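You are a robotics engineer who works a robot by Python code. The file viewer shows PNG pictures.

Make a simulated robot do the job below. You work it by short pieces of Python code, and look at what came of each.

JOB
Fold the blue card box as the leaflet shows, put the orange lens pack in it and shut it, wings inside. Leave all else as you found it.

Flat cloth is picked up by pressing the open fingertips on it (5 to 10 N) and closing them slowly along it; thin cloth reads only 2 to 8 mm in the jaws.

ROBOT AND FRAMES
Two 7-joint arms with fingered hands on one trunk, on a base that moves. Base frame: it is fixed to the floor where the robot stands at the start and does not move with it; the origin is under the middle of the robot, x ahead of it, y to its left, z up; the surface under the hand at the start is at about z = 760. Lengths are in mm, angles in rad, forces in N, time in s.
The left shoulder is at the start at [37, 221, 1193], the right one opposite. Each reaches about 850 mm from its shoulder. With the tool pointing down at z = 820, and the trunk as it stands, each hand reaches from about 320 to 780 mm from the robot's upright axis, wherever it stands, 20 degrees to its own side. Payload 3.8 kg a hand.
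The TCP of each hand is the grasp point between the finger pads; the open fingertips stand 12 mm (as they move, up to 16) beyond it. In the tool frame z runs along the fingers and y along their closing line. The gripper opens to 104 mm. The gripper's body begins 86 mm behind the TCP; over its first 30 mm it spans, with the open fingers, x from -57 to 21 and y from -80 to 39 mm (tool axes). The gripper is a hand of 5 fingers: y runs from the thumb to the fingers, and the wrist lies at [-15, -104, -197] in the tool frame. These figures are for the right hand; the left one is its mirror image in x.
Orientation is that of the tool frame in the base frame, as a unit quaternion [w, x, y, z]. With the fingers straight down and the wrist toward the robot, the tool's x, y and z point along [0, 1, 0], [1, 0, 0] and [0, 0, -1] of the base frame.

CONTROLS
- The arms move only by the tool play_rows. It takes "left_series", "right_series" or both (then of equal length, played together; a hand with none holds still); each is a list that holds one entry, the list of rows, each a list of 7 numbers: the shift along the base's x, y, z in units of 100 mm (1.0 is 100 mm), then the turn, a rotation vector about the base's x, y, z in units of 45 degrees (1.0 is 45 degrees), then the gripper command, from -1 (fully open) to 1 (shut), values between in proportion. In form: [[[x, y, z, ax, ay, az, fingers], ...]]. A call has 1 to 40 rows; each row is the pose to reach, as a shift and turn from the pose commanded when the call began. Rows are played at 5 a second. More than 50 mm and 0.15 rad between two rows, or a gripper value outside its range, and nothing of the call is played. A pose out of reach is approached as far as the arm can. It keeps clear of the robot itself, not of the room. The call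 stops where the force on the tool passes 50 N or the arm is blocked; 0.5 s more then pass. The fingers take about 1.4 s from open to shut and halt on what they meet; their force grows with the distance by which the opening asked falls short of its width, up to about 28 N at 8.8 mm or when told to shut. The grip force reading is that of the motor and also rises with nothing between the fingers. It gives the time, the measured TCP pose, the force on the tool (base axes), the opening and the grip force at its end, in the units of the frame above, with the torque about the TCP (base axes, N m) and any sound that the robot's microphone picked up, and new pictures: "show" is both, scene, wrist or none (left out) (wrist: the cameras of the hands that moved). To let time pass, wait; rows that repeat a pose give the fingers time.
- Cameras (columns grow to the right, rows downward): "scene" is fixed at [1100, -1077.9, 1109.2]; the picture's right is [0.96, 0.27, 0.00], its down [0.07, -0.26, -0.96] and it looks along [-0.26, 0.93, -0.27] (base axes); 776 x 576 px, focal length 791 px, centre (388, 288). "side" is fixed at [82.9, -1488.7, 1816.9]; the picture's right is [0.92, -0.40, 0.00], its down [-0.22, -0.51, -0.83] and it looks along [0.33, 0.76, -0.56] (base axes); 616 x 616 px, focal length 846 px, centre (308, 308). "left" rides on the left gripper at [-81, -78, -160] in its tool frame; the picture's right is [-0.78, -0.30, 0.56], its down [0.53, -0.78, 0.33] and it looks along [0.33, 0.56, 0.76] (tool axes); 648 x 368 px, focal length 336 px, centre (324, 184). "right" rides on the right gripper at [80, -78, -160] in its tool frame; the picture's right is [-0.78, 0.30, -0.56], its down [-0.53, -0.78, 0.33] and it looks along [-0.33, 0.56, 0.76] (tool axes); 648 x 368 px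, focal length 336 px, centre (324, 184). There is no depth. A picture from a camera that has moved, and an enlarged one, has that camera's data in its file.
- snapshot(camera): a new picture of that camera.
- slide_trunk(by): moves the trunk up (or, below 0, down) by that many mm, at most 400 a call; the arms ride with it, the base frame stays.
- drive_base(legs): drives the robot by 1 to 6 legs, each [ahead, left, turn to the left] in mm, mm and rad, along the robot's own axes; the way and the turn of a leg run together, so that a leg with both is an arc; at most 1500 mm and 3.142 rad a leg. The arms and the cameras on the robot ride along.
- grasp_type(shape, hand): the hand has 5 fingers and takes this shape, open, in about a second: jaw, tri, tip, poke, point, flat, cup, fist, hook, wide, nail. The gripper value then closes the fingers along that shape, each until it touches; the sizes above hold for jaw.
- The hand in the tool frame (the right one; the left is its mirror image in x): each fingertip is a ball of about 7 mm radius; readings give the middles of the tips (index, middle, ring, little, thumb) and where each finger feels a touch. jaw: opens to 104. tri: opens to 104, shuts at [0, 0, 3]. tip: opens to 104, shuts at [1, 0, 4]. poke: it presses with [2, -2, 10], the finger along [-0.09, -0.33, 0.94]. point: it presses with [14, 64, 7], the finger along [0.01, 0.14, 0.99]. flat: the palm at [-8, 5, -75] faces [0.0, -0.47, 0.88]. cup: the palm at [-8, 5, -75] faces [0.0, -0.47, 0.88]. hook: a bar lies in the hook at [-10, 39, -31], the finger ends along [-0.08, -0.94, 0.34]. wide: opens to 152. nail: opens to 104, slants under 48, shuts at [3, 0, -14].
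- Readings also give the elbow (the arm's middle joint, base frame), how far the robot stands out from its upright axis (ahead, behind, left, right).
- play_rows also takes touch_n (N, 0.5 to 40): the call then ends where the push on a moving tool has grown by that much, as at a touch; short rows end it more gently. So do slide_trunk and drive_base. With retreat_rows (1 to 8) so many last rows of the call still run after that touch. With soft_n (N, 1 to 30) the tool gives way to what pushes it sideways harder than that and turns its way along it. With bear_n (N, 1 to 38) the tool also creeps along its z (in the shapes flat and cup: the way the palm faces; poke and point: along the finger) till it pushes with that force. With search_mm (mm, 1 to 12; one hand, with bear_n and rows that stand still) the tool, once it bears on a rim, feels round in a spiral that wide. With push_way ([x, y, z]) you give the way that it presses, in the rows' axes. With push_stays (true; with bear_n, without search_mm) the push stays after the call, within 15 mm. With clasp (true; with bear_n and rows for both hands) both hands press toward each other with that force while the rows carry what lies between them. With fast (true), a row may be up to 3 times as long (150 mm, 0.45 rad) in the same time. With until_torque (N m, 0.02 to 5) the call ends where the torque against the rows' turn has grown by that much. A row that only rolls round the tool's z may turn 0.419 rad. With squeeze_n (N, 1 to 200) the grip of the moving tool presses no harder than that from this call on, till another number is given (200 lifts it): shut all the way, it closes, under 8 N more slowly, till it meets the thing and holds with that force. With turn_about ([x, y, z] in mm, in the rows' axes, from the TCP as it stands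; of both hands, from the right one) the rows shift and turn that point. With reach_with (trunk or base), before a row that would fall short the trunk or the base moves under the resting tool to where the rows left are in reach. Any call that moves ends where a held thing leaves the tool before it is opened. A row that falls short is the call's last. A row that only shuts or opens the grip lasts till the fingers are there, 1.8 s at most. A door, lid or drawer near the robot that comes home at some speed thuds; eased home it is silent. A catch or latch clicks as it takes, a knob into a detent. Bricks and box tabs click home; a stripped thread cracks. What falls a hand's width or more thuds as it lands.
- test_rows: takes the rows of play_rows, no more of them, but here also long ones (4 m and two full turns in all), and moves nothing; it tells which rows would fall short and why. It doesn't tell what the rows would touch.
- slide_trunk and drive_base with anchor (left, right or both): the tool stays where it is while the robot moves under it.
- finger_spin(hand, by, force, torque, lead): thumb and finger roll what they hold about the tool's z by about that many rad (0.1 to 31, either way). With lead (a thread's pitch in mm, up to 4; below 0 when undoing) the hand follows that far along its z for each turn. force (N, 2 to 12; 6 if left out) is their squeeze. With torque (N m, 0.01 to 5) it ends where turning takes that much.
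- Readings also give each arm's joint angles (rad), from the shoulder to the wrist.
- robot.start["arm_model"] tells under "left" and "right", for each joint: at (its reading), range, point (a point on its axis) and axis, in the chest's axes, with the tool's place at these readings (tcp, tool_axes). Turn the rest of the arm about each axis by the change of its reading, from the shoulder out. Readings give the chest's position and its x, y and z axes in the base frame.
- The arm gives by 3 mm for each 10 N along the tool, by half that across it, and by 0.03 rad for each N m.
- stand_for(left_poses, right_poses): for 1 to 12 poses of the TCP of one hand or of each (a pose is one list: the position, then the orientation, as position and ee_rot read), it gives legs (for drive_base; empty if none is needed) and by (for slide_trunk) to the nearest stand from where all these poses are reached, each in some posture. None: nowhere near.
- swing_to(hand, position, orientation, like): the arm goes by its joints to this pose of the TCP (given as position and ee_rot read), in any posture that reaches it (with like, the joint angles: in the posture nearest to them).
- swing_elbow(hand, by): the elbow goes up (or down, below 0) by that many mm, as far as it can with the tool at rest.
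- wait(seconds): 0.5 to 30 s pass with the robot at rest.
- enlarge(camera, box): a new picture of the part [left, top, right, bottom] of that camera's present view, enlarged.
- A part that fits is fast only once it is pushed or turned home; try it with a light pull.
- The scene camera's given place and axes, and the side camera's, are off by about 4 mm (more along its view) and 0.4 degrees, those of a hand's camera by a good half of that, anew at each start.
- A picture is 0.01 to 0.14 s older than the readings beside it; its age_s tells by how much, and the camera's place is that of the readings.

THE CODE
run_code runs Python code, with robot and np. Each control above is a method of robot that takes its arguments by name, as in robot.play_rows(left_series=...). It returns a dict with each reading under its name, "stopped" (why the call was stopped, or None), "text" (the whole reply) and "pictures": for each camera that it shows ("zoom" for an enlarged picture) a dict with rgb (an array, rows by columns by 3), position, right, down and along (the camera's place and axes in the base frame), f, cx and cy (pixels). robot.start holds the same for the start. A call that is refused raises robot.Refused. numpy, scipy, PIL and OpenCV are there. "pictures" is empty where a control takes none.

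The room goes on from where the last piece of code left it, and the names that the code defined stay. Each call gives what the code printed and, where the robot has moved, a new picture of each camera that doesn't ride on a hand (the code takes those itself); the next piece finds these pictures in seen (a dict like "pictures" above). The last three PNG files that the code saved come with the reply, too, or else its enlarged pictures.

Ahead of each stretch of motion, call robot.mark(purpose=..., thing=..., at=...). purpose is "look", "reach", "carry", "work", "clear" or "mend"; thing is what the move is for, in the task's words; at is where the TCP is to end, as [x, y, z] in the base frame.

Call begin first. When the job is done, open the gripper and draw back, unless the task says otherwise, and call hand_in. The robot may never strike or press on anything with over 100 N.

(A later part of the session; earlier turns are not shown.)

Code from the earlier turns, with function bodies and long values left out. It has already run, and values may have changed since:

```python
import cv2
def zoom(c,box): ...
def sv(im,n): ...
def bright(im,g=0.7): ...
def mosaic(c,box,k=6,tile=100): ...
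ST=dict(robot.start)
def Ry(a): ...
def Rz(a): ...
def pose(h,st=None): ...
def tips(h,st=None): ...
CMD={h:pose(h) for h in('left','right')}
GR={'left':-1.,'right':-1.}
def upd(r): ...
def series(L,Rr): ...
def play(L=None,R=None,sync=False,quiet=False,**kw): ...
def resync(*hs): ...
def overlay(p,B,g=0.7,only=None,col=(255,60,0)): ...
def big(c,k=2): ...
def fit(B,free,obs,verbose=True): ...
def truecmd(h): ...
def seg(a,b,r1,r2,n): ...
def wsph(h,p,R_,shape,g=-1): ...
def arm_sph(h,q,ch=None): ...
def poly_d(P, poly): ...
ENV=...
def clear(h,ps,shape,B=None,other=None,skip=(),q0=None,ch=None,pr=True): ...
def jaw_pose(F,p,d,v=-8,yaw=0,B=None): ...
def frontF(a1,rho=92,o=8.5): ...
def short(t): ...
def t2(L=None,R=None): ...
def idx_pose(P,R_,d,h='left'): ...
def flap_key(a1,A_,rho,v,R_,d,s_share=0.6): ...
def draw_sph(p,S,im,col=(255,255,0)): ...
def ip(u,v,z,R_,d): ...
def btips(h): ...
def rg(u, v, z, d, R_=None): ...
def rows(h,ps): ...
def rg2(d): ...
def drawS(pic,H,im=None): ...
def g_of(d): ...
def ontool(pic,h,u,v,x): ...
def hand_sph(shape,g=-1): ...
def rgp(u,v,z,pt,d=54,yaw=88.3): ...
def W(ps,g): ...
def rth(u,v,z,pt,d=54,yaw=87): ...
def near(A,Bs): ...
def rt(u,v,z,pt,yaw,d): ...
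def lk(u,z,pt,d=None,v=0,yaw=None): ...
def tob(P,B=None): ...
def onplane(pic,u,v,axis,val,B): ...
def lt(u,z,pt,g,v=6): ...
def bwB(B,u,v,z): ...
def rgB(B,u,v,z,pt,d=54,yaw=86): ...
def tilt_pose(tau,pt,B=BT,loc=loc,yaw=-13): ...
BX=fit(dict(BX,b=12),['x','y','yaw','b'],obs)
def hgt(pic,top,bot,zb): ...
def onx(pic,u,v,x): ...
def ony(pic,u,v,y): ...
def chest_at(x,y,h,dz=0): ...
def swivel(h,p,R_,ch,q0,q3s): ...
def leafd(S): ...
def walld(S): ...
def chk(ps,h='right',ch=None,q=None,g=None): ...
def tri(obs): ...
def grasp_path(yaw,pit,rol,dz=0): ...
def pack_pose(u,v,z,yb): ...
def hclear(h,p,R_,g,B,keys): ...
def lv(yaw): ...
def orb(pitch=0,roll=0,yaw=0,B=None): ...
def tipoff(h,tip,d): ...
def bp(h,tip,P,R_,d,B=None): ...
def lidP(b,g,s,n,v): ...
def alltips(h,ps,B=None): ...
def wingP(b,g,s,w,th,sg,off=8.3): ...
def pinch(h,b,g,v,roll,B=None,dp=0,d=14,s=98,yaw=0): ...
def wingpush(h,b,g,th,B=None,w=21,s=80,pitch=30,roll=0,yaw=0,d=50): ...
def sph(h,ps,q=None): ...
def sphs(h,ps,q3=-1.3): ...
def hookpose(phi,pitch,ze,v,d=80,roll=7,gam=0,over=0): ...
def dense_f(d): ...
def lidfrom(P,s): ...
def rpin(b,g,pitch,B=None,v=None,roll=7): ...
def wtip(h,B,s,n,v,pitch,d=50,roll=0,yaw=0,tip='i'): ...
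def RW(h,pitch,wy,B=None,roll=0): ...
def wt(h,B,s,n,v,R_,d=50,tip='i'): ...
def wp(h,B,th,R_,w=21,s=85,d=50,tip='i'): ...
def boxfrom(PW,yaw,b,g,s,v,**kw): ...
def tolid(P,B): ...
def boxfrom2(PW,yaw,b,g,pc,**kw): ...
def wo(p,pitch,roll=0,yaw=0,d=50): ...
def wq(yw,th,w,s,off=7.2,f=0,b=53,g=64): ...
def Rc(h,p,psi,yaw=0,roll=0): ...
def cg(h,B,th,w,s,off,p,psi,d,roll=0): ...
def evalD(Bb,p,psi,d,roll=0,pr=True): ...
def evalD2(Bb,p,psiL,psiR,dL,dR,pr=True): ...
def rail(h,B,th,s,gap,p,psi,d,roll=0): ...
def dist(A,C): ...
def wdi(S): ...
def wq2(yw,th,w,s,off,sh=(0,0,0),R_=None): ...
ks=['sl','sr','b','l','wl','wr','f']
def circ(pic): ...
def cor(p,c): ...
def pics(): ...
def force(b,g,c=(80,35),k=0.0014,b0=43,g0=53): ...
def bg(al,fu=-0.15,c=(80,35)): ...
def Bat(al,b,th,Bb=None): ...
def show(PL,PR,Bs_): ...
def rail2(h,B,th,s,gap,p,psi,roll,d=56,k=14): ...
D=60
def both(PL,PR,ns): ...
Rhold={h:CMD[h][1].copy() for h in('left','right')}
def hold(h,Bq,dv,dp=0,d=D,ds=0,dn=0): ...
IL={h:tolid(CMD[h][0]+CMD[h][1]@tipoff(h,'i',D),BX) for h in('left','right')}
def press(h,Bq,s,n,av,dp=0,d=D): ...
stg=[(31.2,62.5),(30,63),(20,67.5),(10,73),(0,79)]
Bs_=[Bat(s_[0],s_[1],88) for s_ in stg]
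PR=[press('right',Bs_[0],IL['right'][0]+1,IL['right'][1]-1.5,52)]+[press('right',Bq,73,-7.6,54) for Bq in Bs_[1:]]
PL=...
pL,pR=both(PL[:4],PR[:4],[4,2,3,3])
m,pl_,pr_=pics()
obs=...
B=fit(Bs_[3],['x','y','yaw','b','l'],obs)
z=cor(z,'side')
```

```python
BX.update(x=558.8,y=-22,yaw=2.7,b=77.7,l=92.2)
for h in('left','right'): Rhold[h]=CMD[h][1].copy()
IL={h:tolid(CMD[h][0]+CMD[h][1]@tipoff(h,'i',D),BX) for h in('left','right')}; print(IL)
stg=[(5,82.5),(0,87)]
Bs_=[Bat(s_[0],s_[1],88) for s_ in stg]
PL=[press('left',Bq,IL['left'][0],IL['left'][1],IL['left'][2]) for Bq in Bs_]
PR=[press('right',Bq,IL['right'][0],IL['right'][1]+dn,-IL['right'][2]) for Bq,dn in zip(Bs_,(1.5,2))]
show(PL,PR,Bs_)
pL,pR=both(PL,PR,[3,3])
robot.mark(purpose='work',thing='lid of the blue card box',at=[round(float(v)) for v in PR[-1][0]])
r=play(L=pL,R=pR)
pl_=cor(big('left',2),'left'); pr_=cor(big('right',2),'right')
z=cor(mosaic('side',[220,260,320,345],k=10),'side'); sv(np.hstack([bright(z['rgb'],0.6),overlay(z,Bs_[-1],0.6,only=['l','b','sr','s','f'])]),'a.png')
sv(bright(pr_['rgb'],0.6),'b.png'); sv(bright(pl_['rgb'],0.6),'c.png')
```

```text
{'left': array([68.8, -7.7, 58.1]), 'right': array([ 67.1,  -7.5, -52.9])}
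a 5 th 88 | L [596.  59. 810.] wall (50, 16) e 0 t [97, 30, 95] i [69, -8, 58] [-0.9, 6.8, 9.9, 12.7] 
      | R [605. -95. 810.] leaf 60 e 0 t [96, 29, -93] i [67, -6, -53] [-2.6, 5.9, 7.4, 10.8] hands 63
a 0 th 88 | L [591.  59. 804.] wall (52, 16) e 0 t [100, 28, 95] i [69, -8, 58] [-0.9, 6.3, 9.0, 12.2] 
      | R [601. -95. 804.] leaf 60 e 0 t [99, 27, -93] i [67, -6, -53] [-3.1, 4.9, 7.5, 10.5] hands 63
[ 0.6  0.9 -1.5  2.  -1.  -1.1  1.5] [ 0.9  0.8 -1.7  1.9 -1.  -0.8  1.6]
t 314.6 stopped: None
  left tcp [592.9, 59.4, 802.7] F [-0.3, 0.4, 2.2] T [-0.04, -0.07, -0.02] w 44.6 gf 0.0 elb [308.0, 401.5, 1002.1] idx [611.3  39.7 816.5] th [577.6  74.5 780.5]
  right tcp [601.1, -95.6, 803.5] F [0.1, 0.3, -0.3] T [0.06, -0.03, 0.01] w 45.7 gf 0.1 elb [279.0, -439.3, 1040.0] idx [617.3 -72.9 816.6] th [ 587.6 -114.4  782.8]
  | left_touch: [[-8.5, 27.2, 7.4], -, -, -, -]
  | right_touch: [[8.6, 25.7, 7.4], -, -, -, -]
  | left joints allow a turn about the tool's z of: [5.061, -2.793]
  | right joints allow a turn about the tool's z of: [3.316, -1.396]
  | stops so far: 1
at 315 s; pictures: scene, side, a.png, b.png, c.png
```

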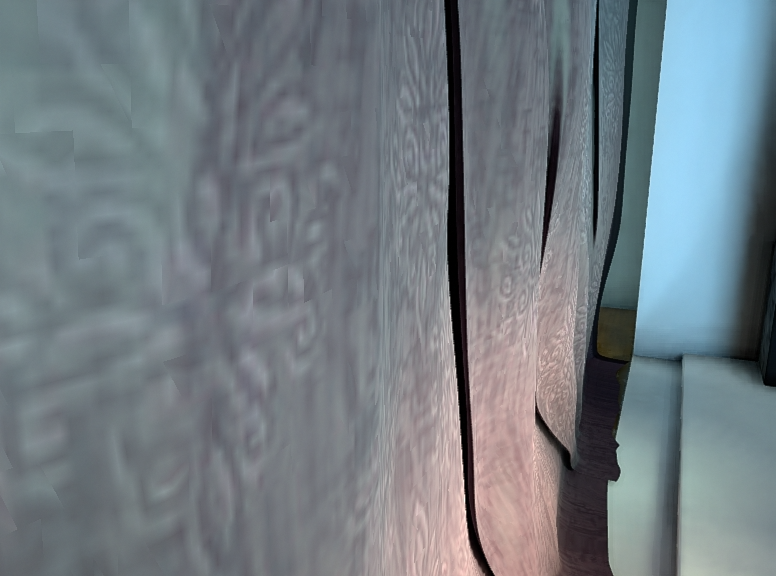

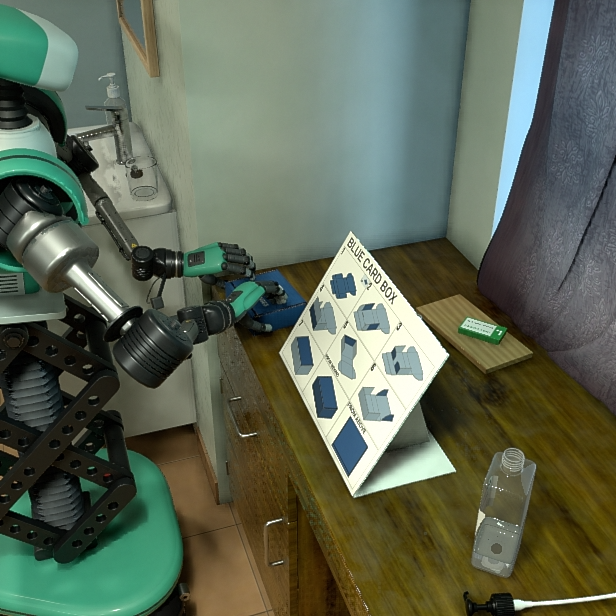

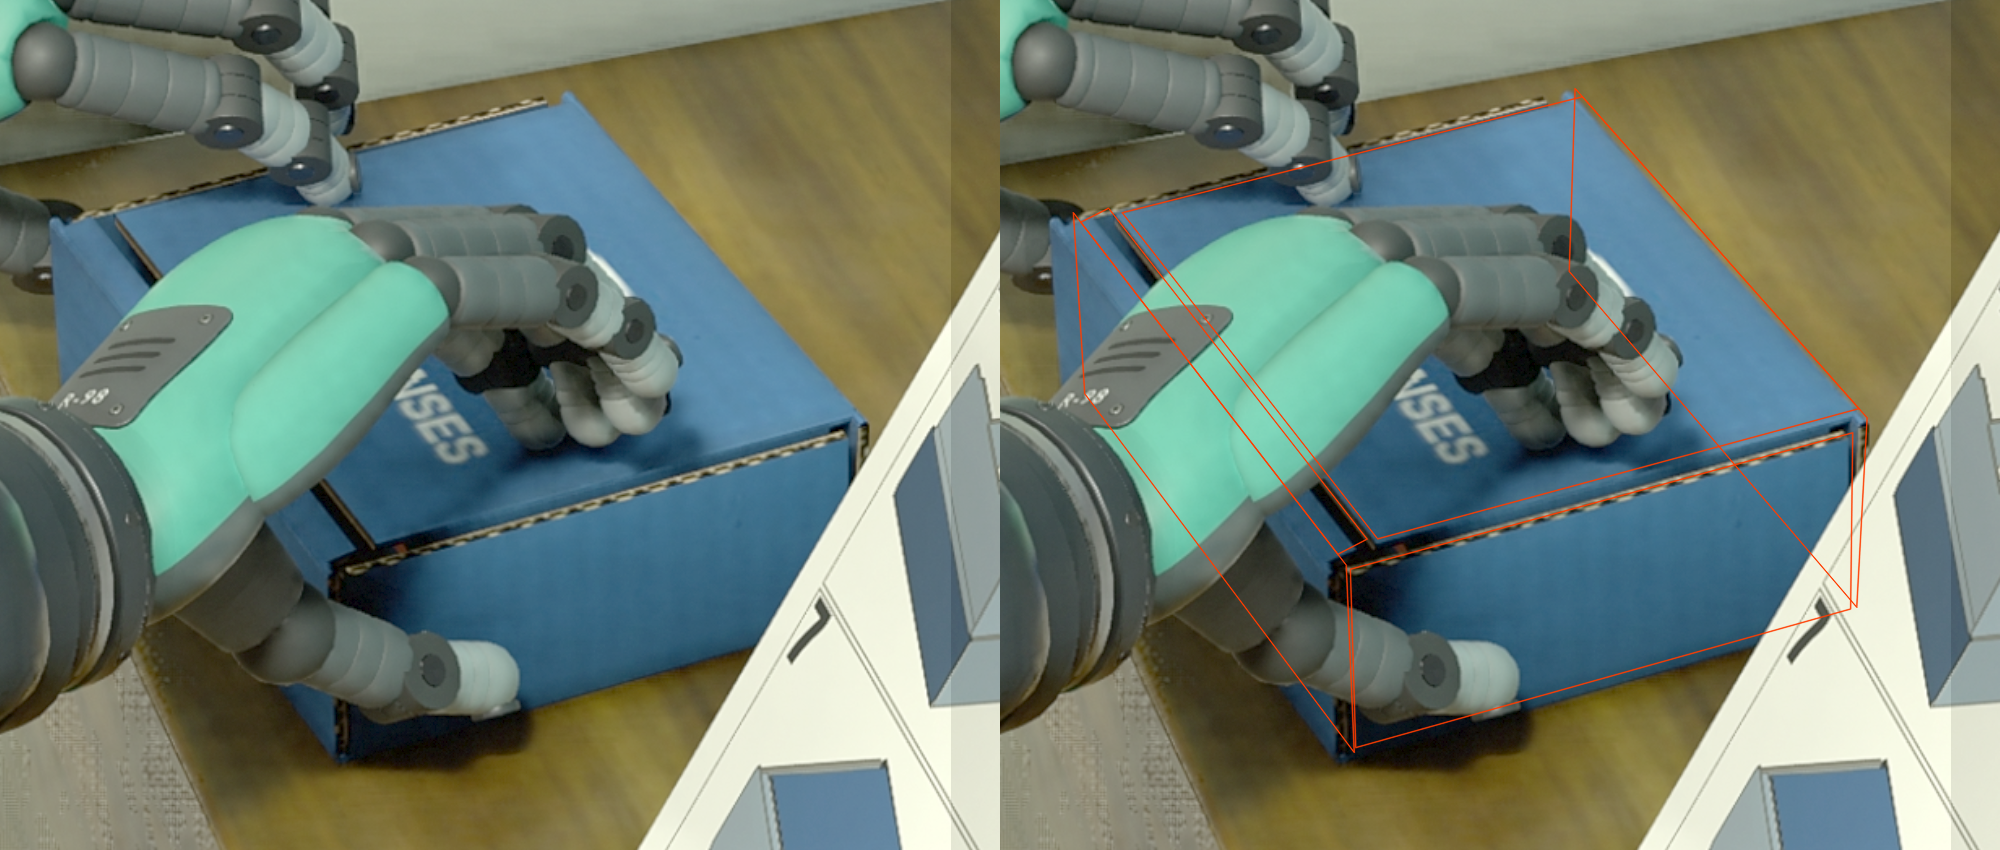

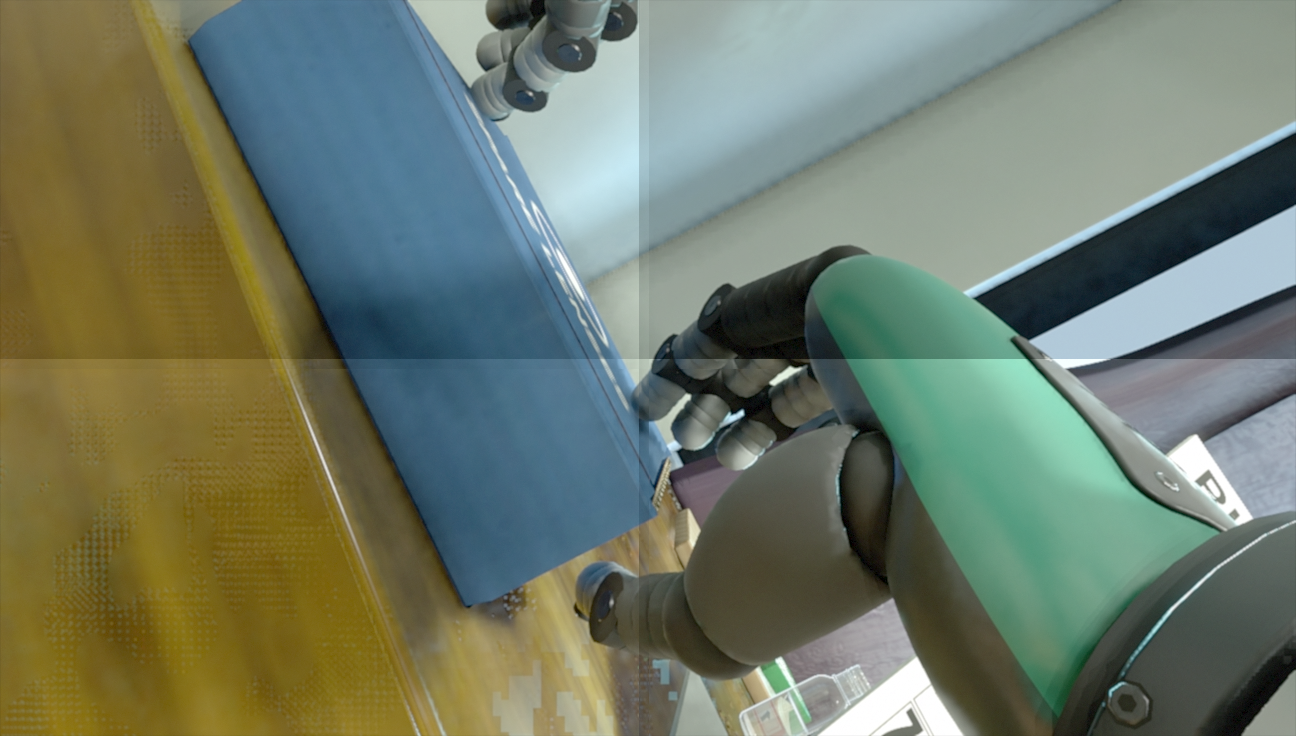

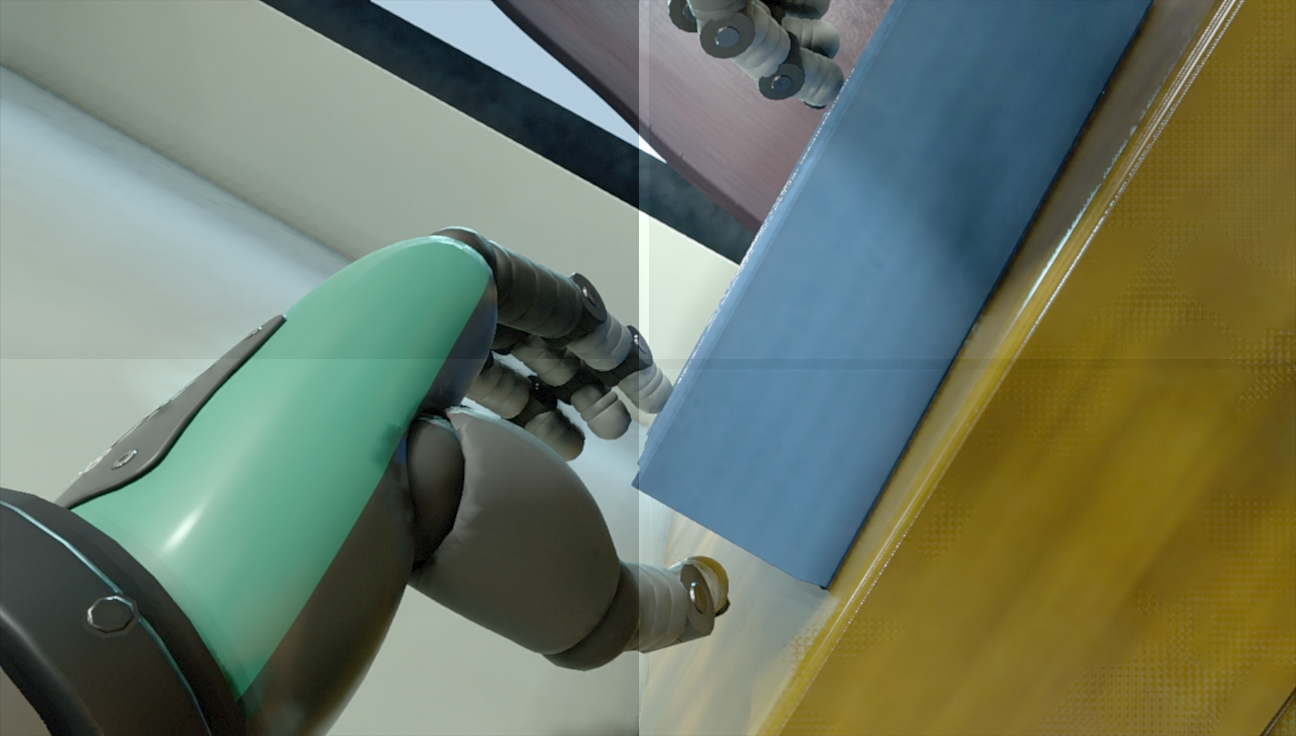

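```python
gD=GR['left']
pl0,pr0=CMD['left'][0],CMD['right'][0]
PL=[(pl0+[0,0,7],CMD['left'][1],gD),(pl0+[-4,5,55],CMD['left'][1],gD)]
PR=[(pr0+[0,0,7],CMD['right'][1],gD),(pr0+[-2,-4,55],CMD['right'][1],gD)]
show(PL,PR,[Bs_[-1]]*2)
pL,pR=both(PL,PR,[3,4])
robot.mark(purpose='clear',thing='lid of the blue card box',at=[round(float(v)) for v in PR[-1][0]])
r=play(L=pL,R=pR)
pl_=cor(big('left',2),'left'); pr_=cor(big('right',2),'right')
z=cor(mosaic('side',[220,260,320,345],k=10),'side'); sv(np.hstack([bright(z['rgb'],0.6),overlay(z,Bs_[-1],0.6,only=['l','b','sr','s','f'])]),'a.png')
sv(bright(pr_['rgb'],0.6),'b.png'); sv(bright(pl_['rgb'],0.6),'c.png')
```

```text
a 0 th 88 | L [591.  59. 811.] wall (52, 16) e 0 t [100, 20, 95] i [69, -15, 58] [6.1, 11.3, 9.8, 12.2] 
      | R [601. -95. 811.] leaf 61 e 0 t [99, 20, -93] i [67, -12, -53] [3.9, 11.6, 7.3, 10.5] hands 63
a 0 th 88 | L [587.  64. 859.] wall (49, 17) e 0 t [104, -28, 101] i [73, -63, 63] [31.0, 31.4, 28.7, 31.4] 
      | R [599. -99. 859.] leaf 70 e 0 t [101, -28, -97] i [69, -60, -57] [28.8, 29.1, 27.2, 31.2] hands 72
[ 0.6  0.9 -1.4  2.2 -0.9 -1.1  1.3] [ 1.   0.9 -1.7  2.1 -0.8 -0.8  1.4]
  ! left off by [-1.   0.6 -4.3]
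t 316.5 stopped: None
  left tcp [586.5, 64.5, 855.0] F [-0.3, -0.7, 0.1] T [0.02, 0.0, 0.04] w 46.4 gf 0.0 elb [306.8, 422.7, 1025.4] idx [604.7  44.  869.3] th [570.9  79.8 833.1]
  right tcp [599.8, -98.9, 861.0] F [-0.9, -0.7, -0.6] T [-0.02, 0.04, 0.04] w 45.7 gf 0.0 elb [280.0, -457.7, 1068.6] idx [616.  -76.2 874. ] th [ 586.2 -117.8  840.4]
  | left joints allow a turn about the tool's z of: [5.061, -2.967]
  | right joints allow a turn about the tool's z of: [3.316, -1.396]
  | stops so far: 1
at 317 s; pictures: scene, side, a.png, b.png, c.png
```

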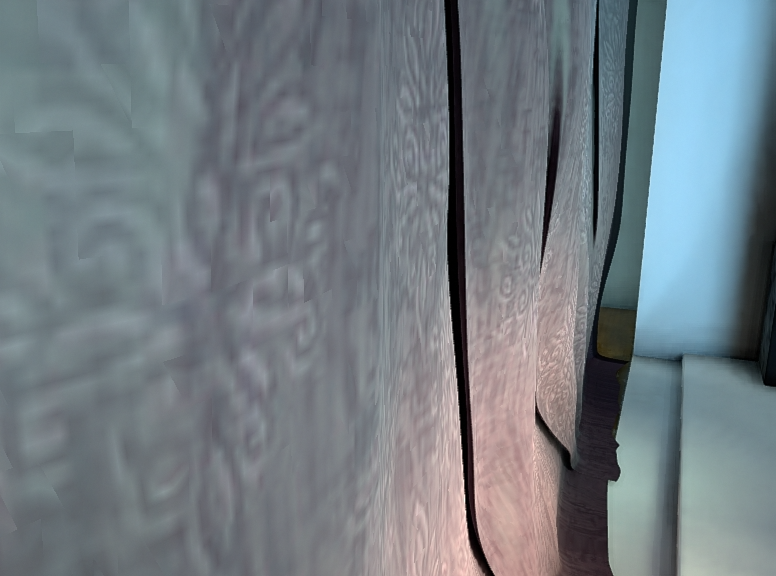

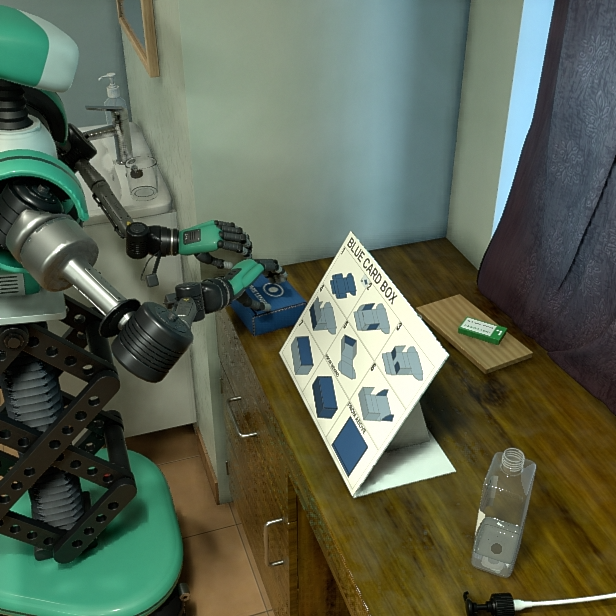

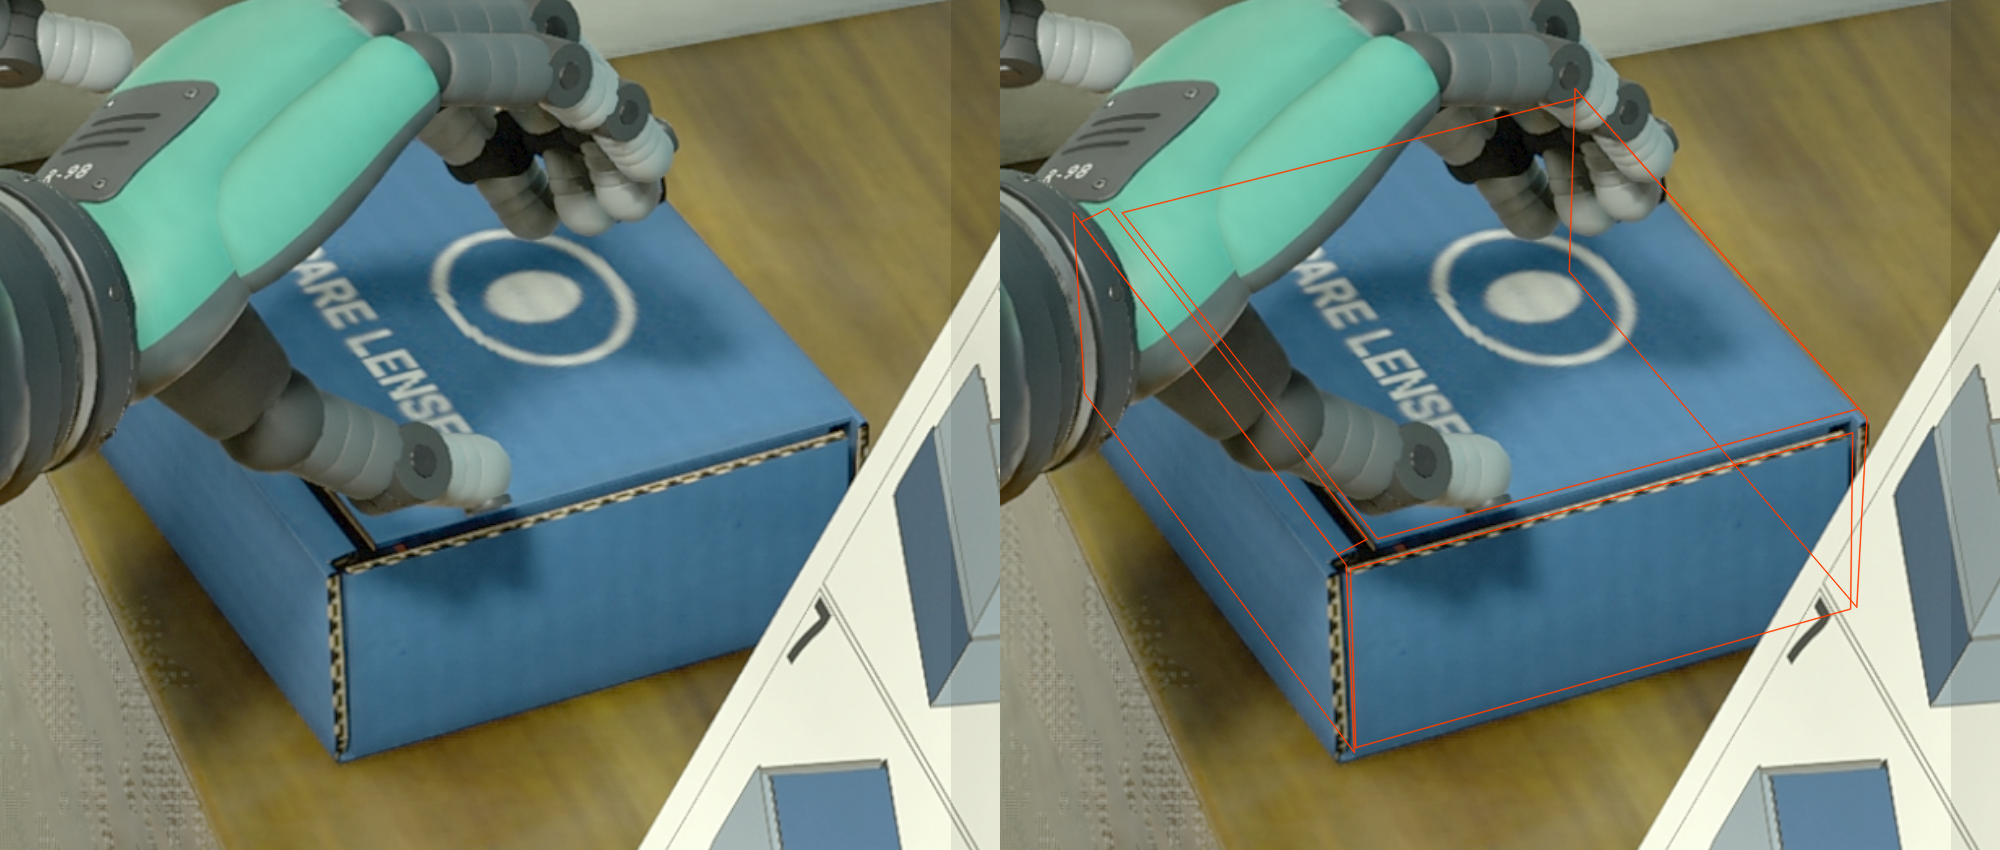

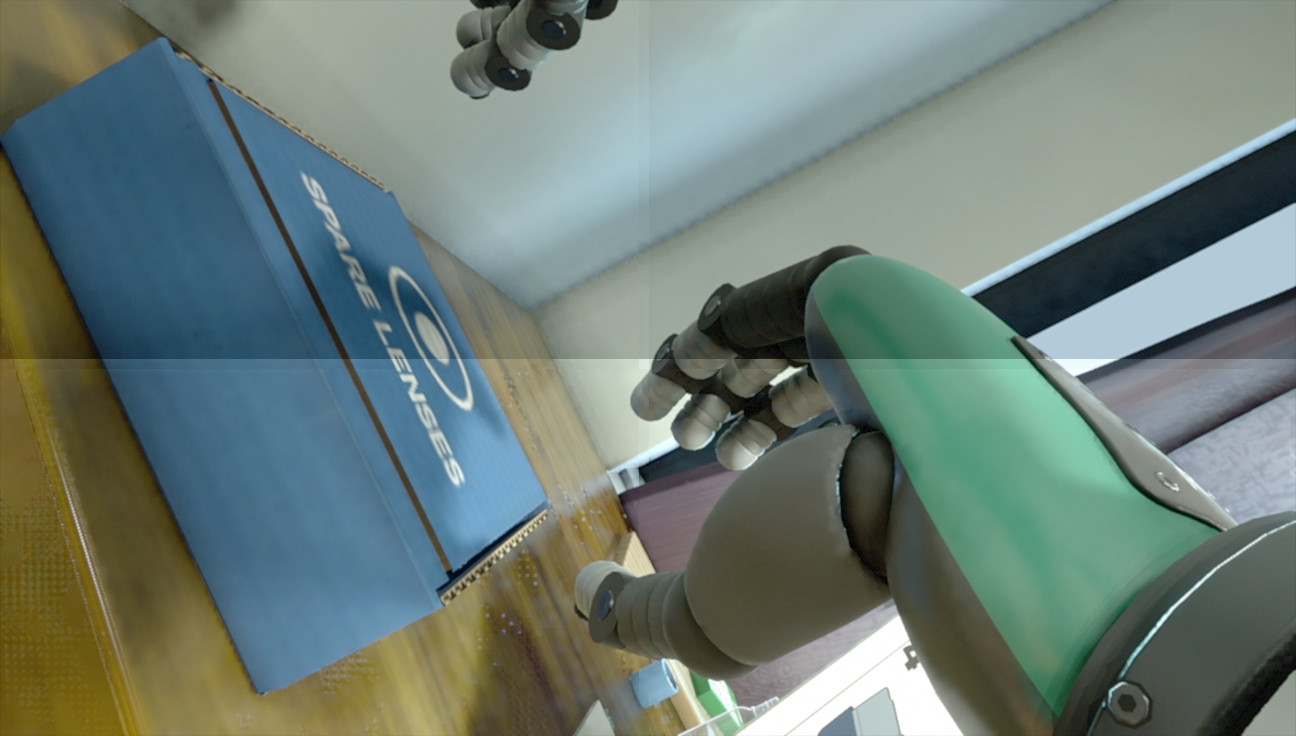

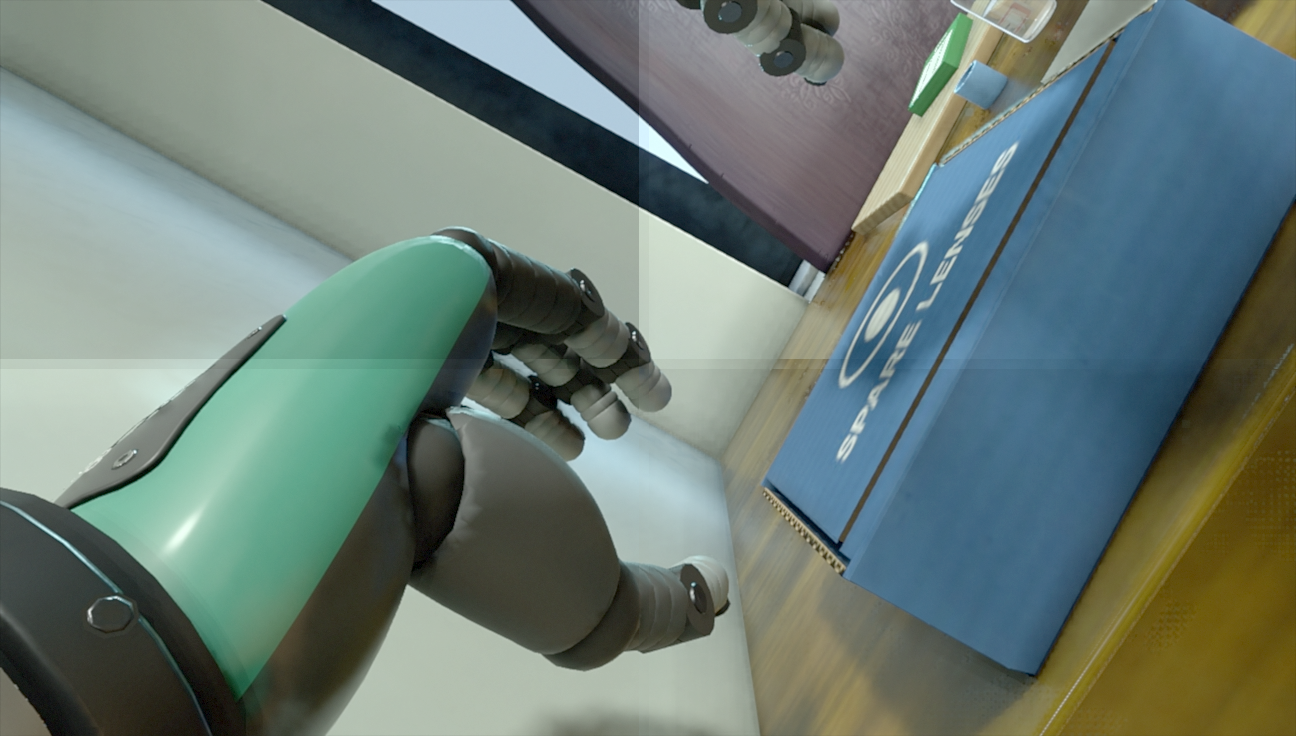

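```python
def closeups():
    return [zoom('side',[284,294,312,322]),zoom('side',[244,303,272,331]),zoom('right',[190,240,300,310]),zoom('left',[370,230,460,295])]
c0=closeups()
r=upd(robot.wait(seconds=6)); print(r['time'],r['stopped'])
c1=closeups()
def strip(cs): return np.hstack([cv2.resize(bright(c['rgb'],0.6),(int(420*c['rgb'].shape[1]/c['rgb'].shape[0]),420),interpolation=cv2.INTER_CUBIC) for c in cs])
sv(np.vstack([strip(c0[:2]),strip(c1[:2])]),'a.png'); sv(np.vstack([strip(c0[2:]),strip(c1[2:])]),'b.png')
for a,b in zip(c0,c1):
    A=cv2.GaussianBlur(cv2.cvtColor(a['rgb'],cv2.COLOR_RGB2GRAY),(0,0),2); Bq=cv2.GaussianBlur(cv2.cvtColor(b['rgb'],cv2.COLOR_RGB2GRAY),(0,0),2)
    fl=cv2.calcOpticalFlowFarneback(A,Bq,None,0.5,3,31,3,5,1.2,0); print(a['rgb'].shape,round(a['f']),np.percentile(np.linalg.norm(fl,axis=2),[50,90,99]).round(2))
```

```text
322.5 None
(616, 616, 3) 13540 [0.  0.  0.2]
(616, 616, 3) 13540 [0.  0.5 2.4]
(368, 648, 3) 1767 [0.  4.5 7.2]
(368, 648, 3) 1903 [0.  2.8 4.9]
at 323 s; pictures: scene, side, a.png, b.png
```

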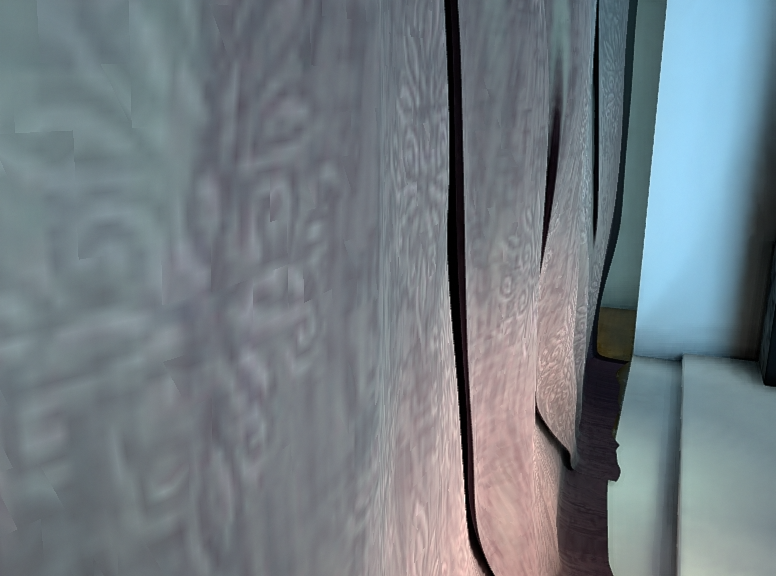

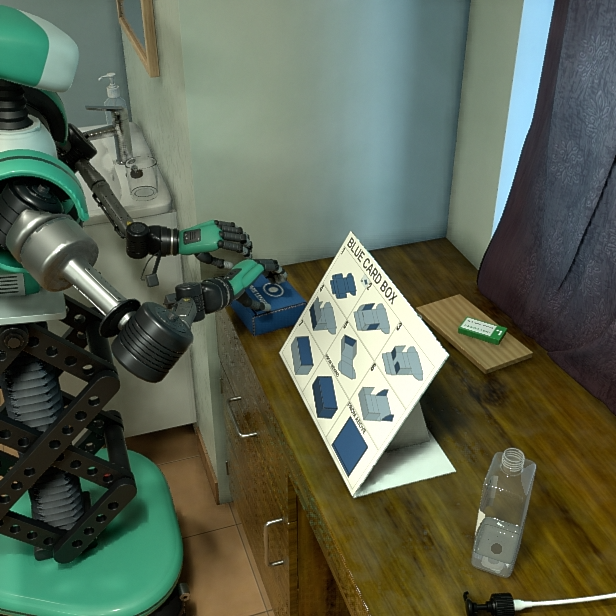

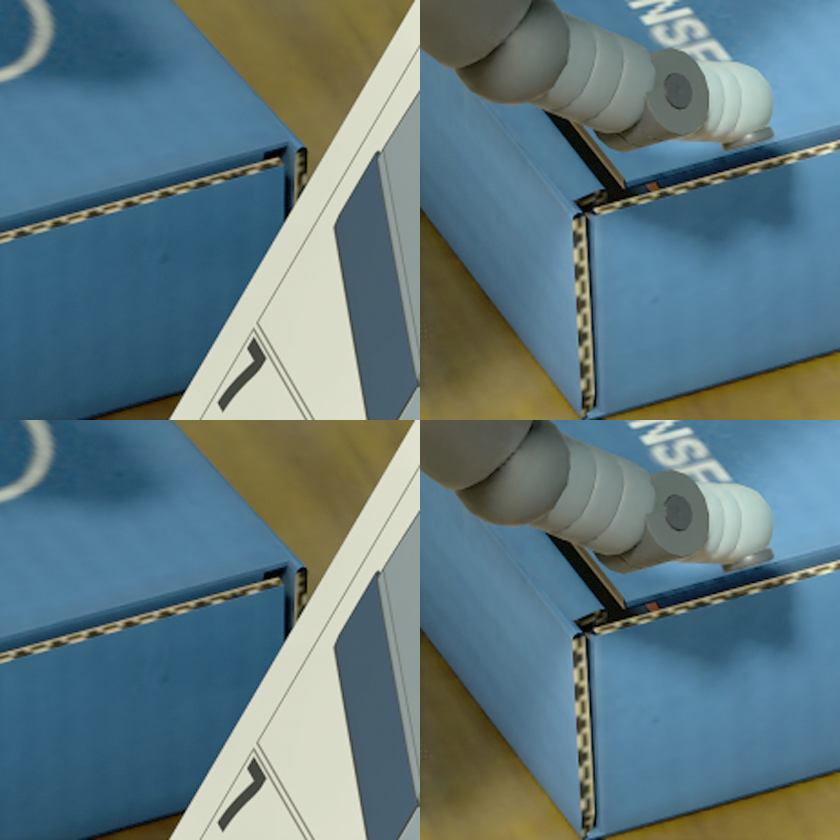

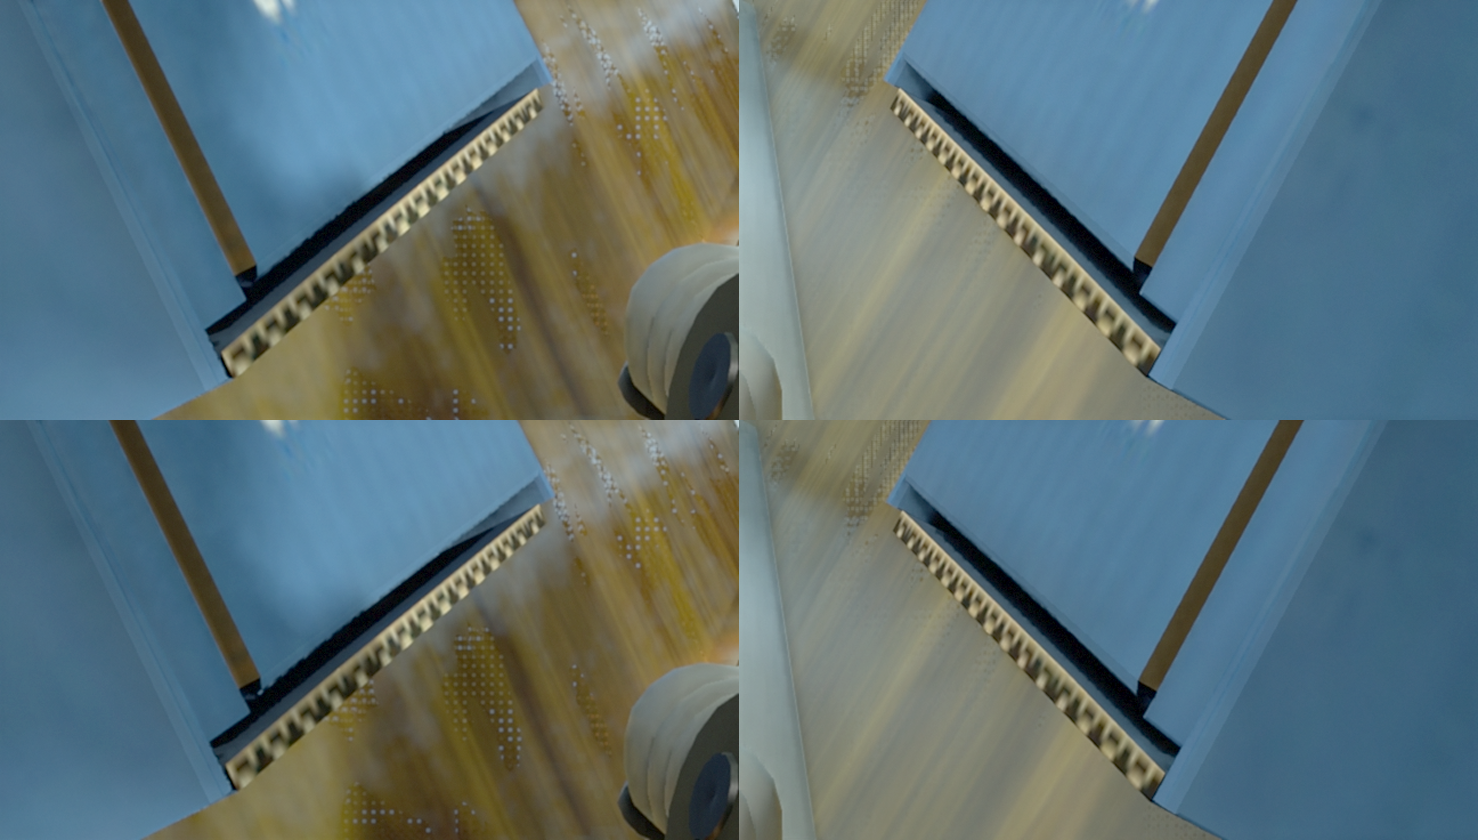

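```python
resync()
Bf=dict(Bs_[-1],b=88,l=92)
pl0,Rl0=CMD['left']; pr0,Rr0=CMD['right']
PL=[(pl0+[-18,2,35],Rl0,-0.3),(pl0+[-85,18,95],Rz(6)@Ry(8)@Rl0,-1.0)]
PR=[(pr0+[-18,-3,35],Rr0,-0.3),(pr0+[-90,-22,95],Rz(-6)@Ry(8)@Rr0,-1.0)]
pL,pR=both(PL,PR,[3,5])
ql=qr=None; ok=True
for a,b_ in zip(pL,pR):
    SL_,el,ql=sph('left',a,ql); SR_,er,qr=sph('right',b_,qr)
    v=(wdi(SL_)[0],round(leafd(SR_)),round(dist(SL_,SR_)),min(hclear('left',*a,Bf,['l','sl','f']).values()),min(hclear('right',*b_,Bf,['l','sr','f']).values()),round(el),round(er)); print(v)
    ok&=min(v[:5])>15
tr=robot.test_rows(**series(pL,pR)); print(tr['text'][:400])
print(ok)
```

```text
(51, 73, 73, 34.9, 38.1, 0, 0)
(53, 79, 75, 43.2, 47.0, 0, 0)
(56, 86, 77, 53.2, 56.4, 0, 0)
(59, 98, 73, 65.7, 68.5, 0, 0)
(62, 113, 70, 81.1, 83.4, 0, 0)
(62, 125, 69, 99.0, 101.3, 0, 0)
(65, 137, 70, 119.4, 122.0, 17, 3)
(62, 152, 72, 141.9, 145.3, 34, 27)
left hand would fall short: row 7, 8 (row 7: joint 4 at its end (1 is at the shoulder); short by 20.0 mm and 0.035 rad; the last pose is in reach with the trunk moved by 50.0 mm; with reach_with the robot looks for a place from which the rows are in reach)
right hand would fall short: row 7, 8 (row 7: joint 4 at its end (1 is at the shoulder); short by 3.0 mm and 0.0 rad; the last pose is in reach
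True
at 323 s; pictures: scene, side
```

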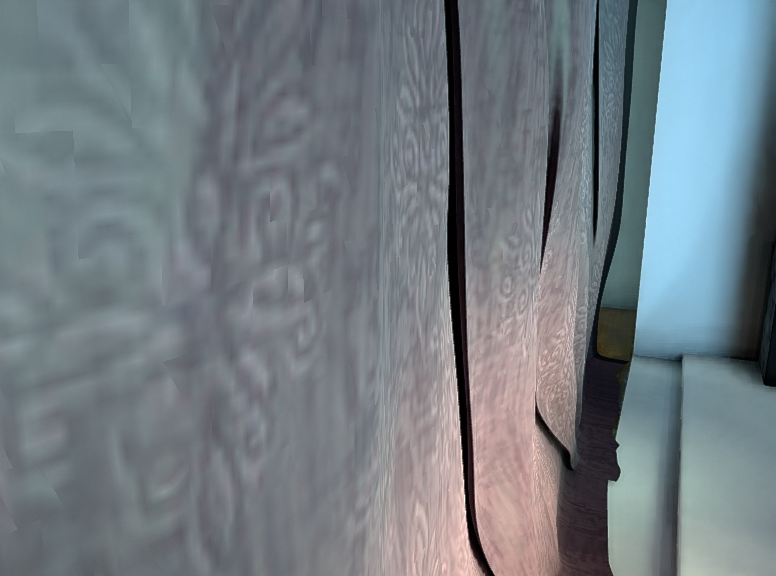

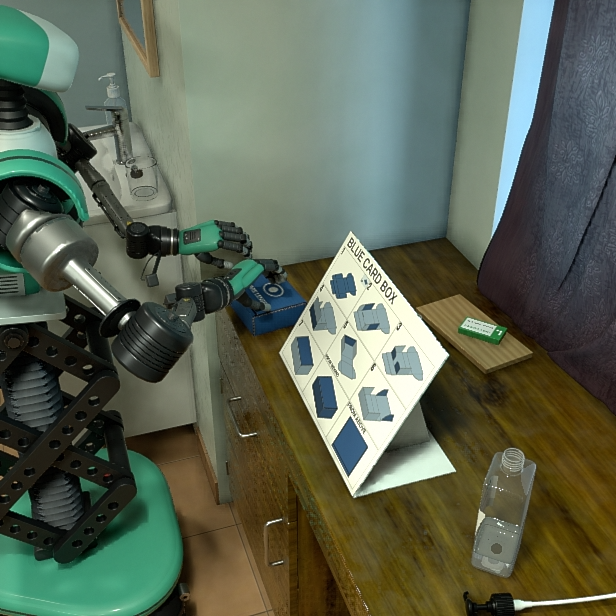

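```python
PL=[(pl0+[-8,0,38],Rl0,-0.35),(pl0+[-30,4,92],Rl0,-1.0)]
PR=[(pr0+[-10,-3,38],Rr0,-0.35),(pr0+[-40,-14,92],Rr0,-1.0)]
pL,pR=both(PL,PR,[3,4])
ql=qr=None; ok=True
for a,b_ in zip(pL,pR):
    SL_,el,ql=sph('left',a,ql); SR_,er,qr=sph('right',b_,qr)
    v=(wdi(SL_)[0],round(leafd(SR_)),round(dist(SL_,SR_)),min(hclear('left',*a,Bf,['l','sl','f']).values()),min(hclear('right',*b_,Bf,['l','sr','f']).values()),round(el),round(er)); print(v)
    ok&=min(v[:5])>20
tr=robot.test_rows(**series(pL,pR)); print(tr['text'][:400])
if ok and 'would fall short' not in tr['text']:
    robot.mark(purpose='clear',thing='blue card box',at=[round(float(v)) for v in PR[-1][0]])
    r=play(L=pL,R=pR)
    z=mosaic('side',[220,255,320,345],k=9); sv(bright(z['rgb'],0.6),'a.png')
    pl_=big('left',2); pr_=big('right',2); sv(np.vstack([bright(pl_['rgb'],0.7),bright(pr_['rgb'],0.7)]),'b.png')
    s0=robot.start['pictures']['side']['rgb']; s1=robot.snapshot(camera='side')['pictures']['side']['rgb']
    sv(cv2.resize(np.hstack([s0[200:,200:],s1[200:,200:]]),None,fx=2,fy=2,interpolation=cv2.INTER_CUBIC),'c.png')
```

```text
(51, 72, 73, 35.3, 38.8, 0, 0)
(52, 76, 74, 44.4, 49.2, 0, 0)
(53, 82, 75, 53.9, 59.1, 0, 0)
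(55, 89, 77, 64.4, 70.3, 0, 0)
(57, 98, 80, 76.1, 82.8, 0, 0)
(58, 110, 84, 88.8, 96.7, 0, 0)
(58, 123, 88, 102.4, 111.9, 0, 0)
every row is in reach
left fingertips at the last pose, as now bent (base frame): [[576.0, 48.0, 964.0], [581.0, 63.0, 971.0], [584.0, 77.0, 980.0], [579.0, 88.0, 996.0], [542.0, 85.0, 928.0]]
right fingertips at the last pose, as now bent (base frame): [[575.0, -90.0, 965.0], [583.0, -104.0, 972.0], [587.0, -117.0, 982.0], [586.0, -129.0, 998.0], [545.0, -132.0, 932.0]]
t 324.4 stopped: None
  left tcp [557.6, 68.4, 949.1] F [0.3, -0.2, -0.1] T [0.01, -0.03, -0.01] w 103.7 gf 0.0 elb [304.8, 445.8, 1054.1] idx [591.   32.7 982. ] th [525.2  99.3 910.2]
  right tcp [557.4, -113.1, 951.7] F [0.6, -0.2, 0.7] T [0.01, -0.01, 0.01] w 93.7 gf 0.0 elb [243.1, -491.3, 1118.0] idx [587.1 -73.  982.3] th [ 527.3 -149.2  916.2]
  | left joints allow a turn about the tool's z of: [0.175, -2.269]
  | right joints allow a turn about the tool's z of: [2.618, -1.222]
  | stops so far: 1
at 328 s; pictures: scene, side, a.png, b.png, c.png
```

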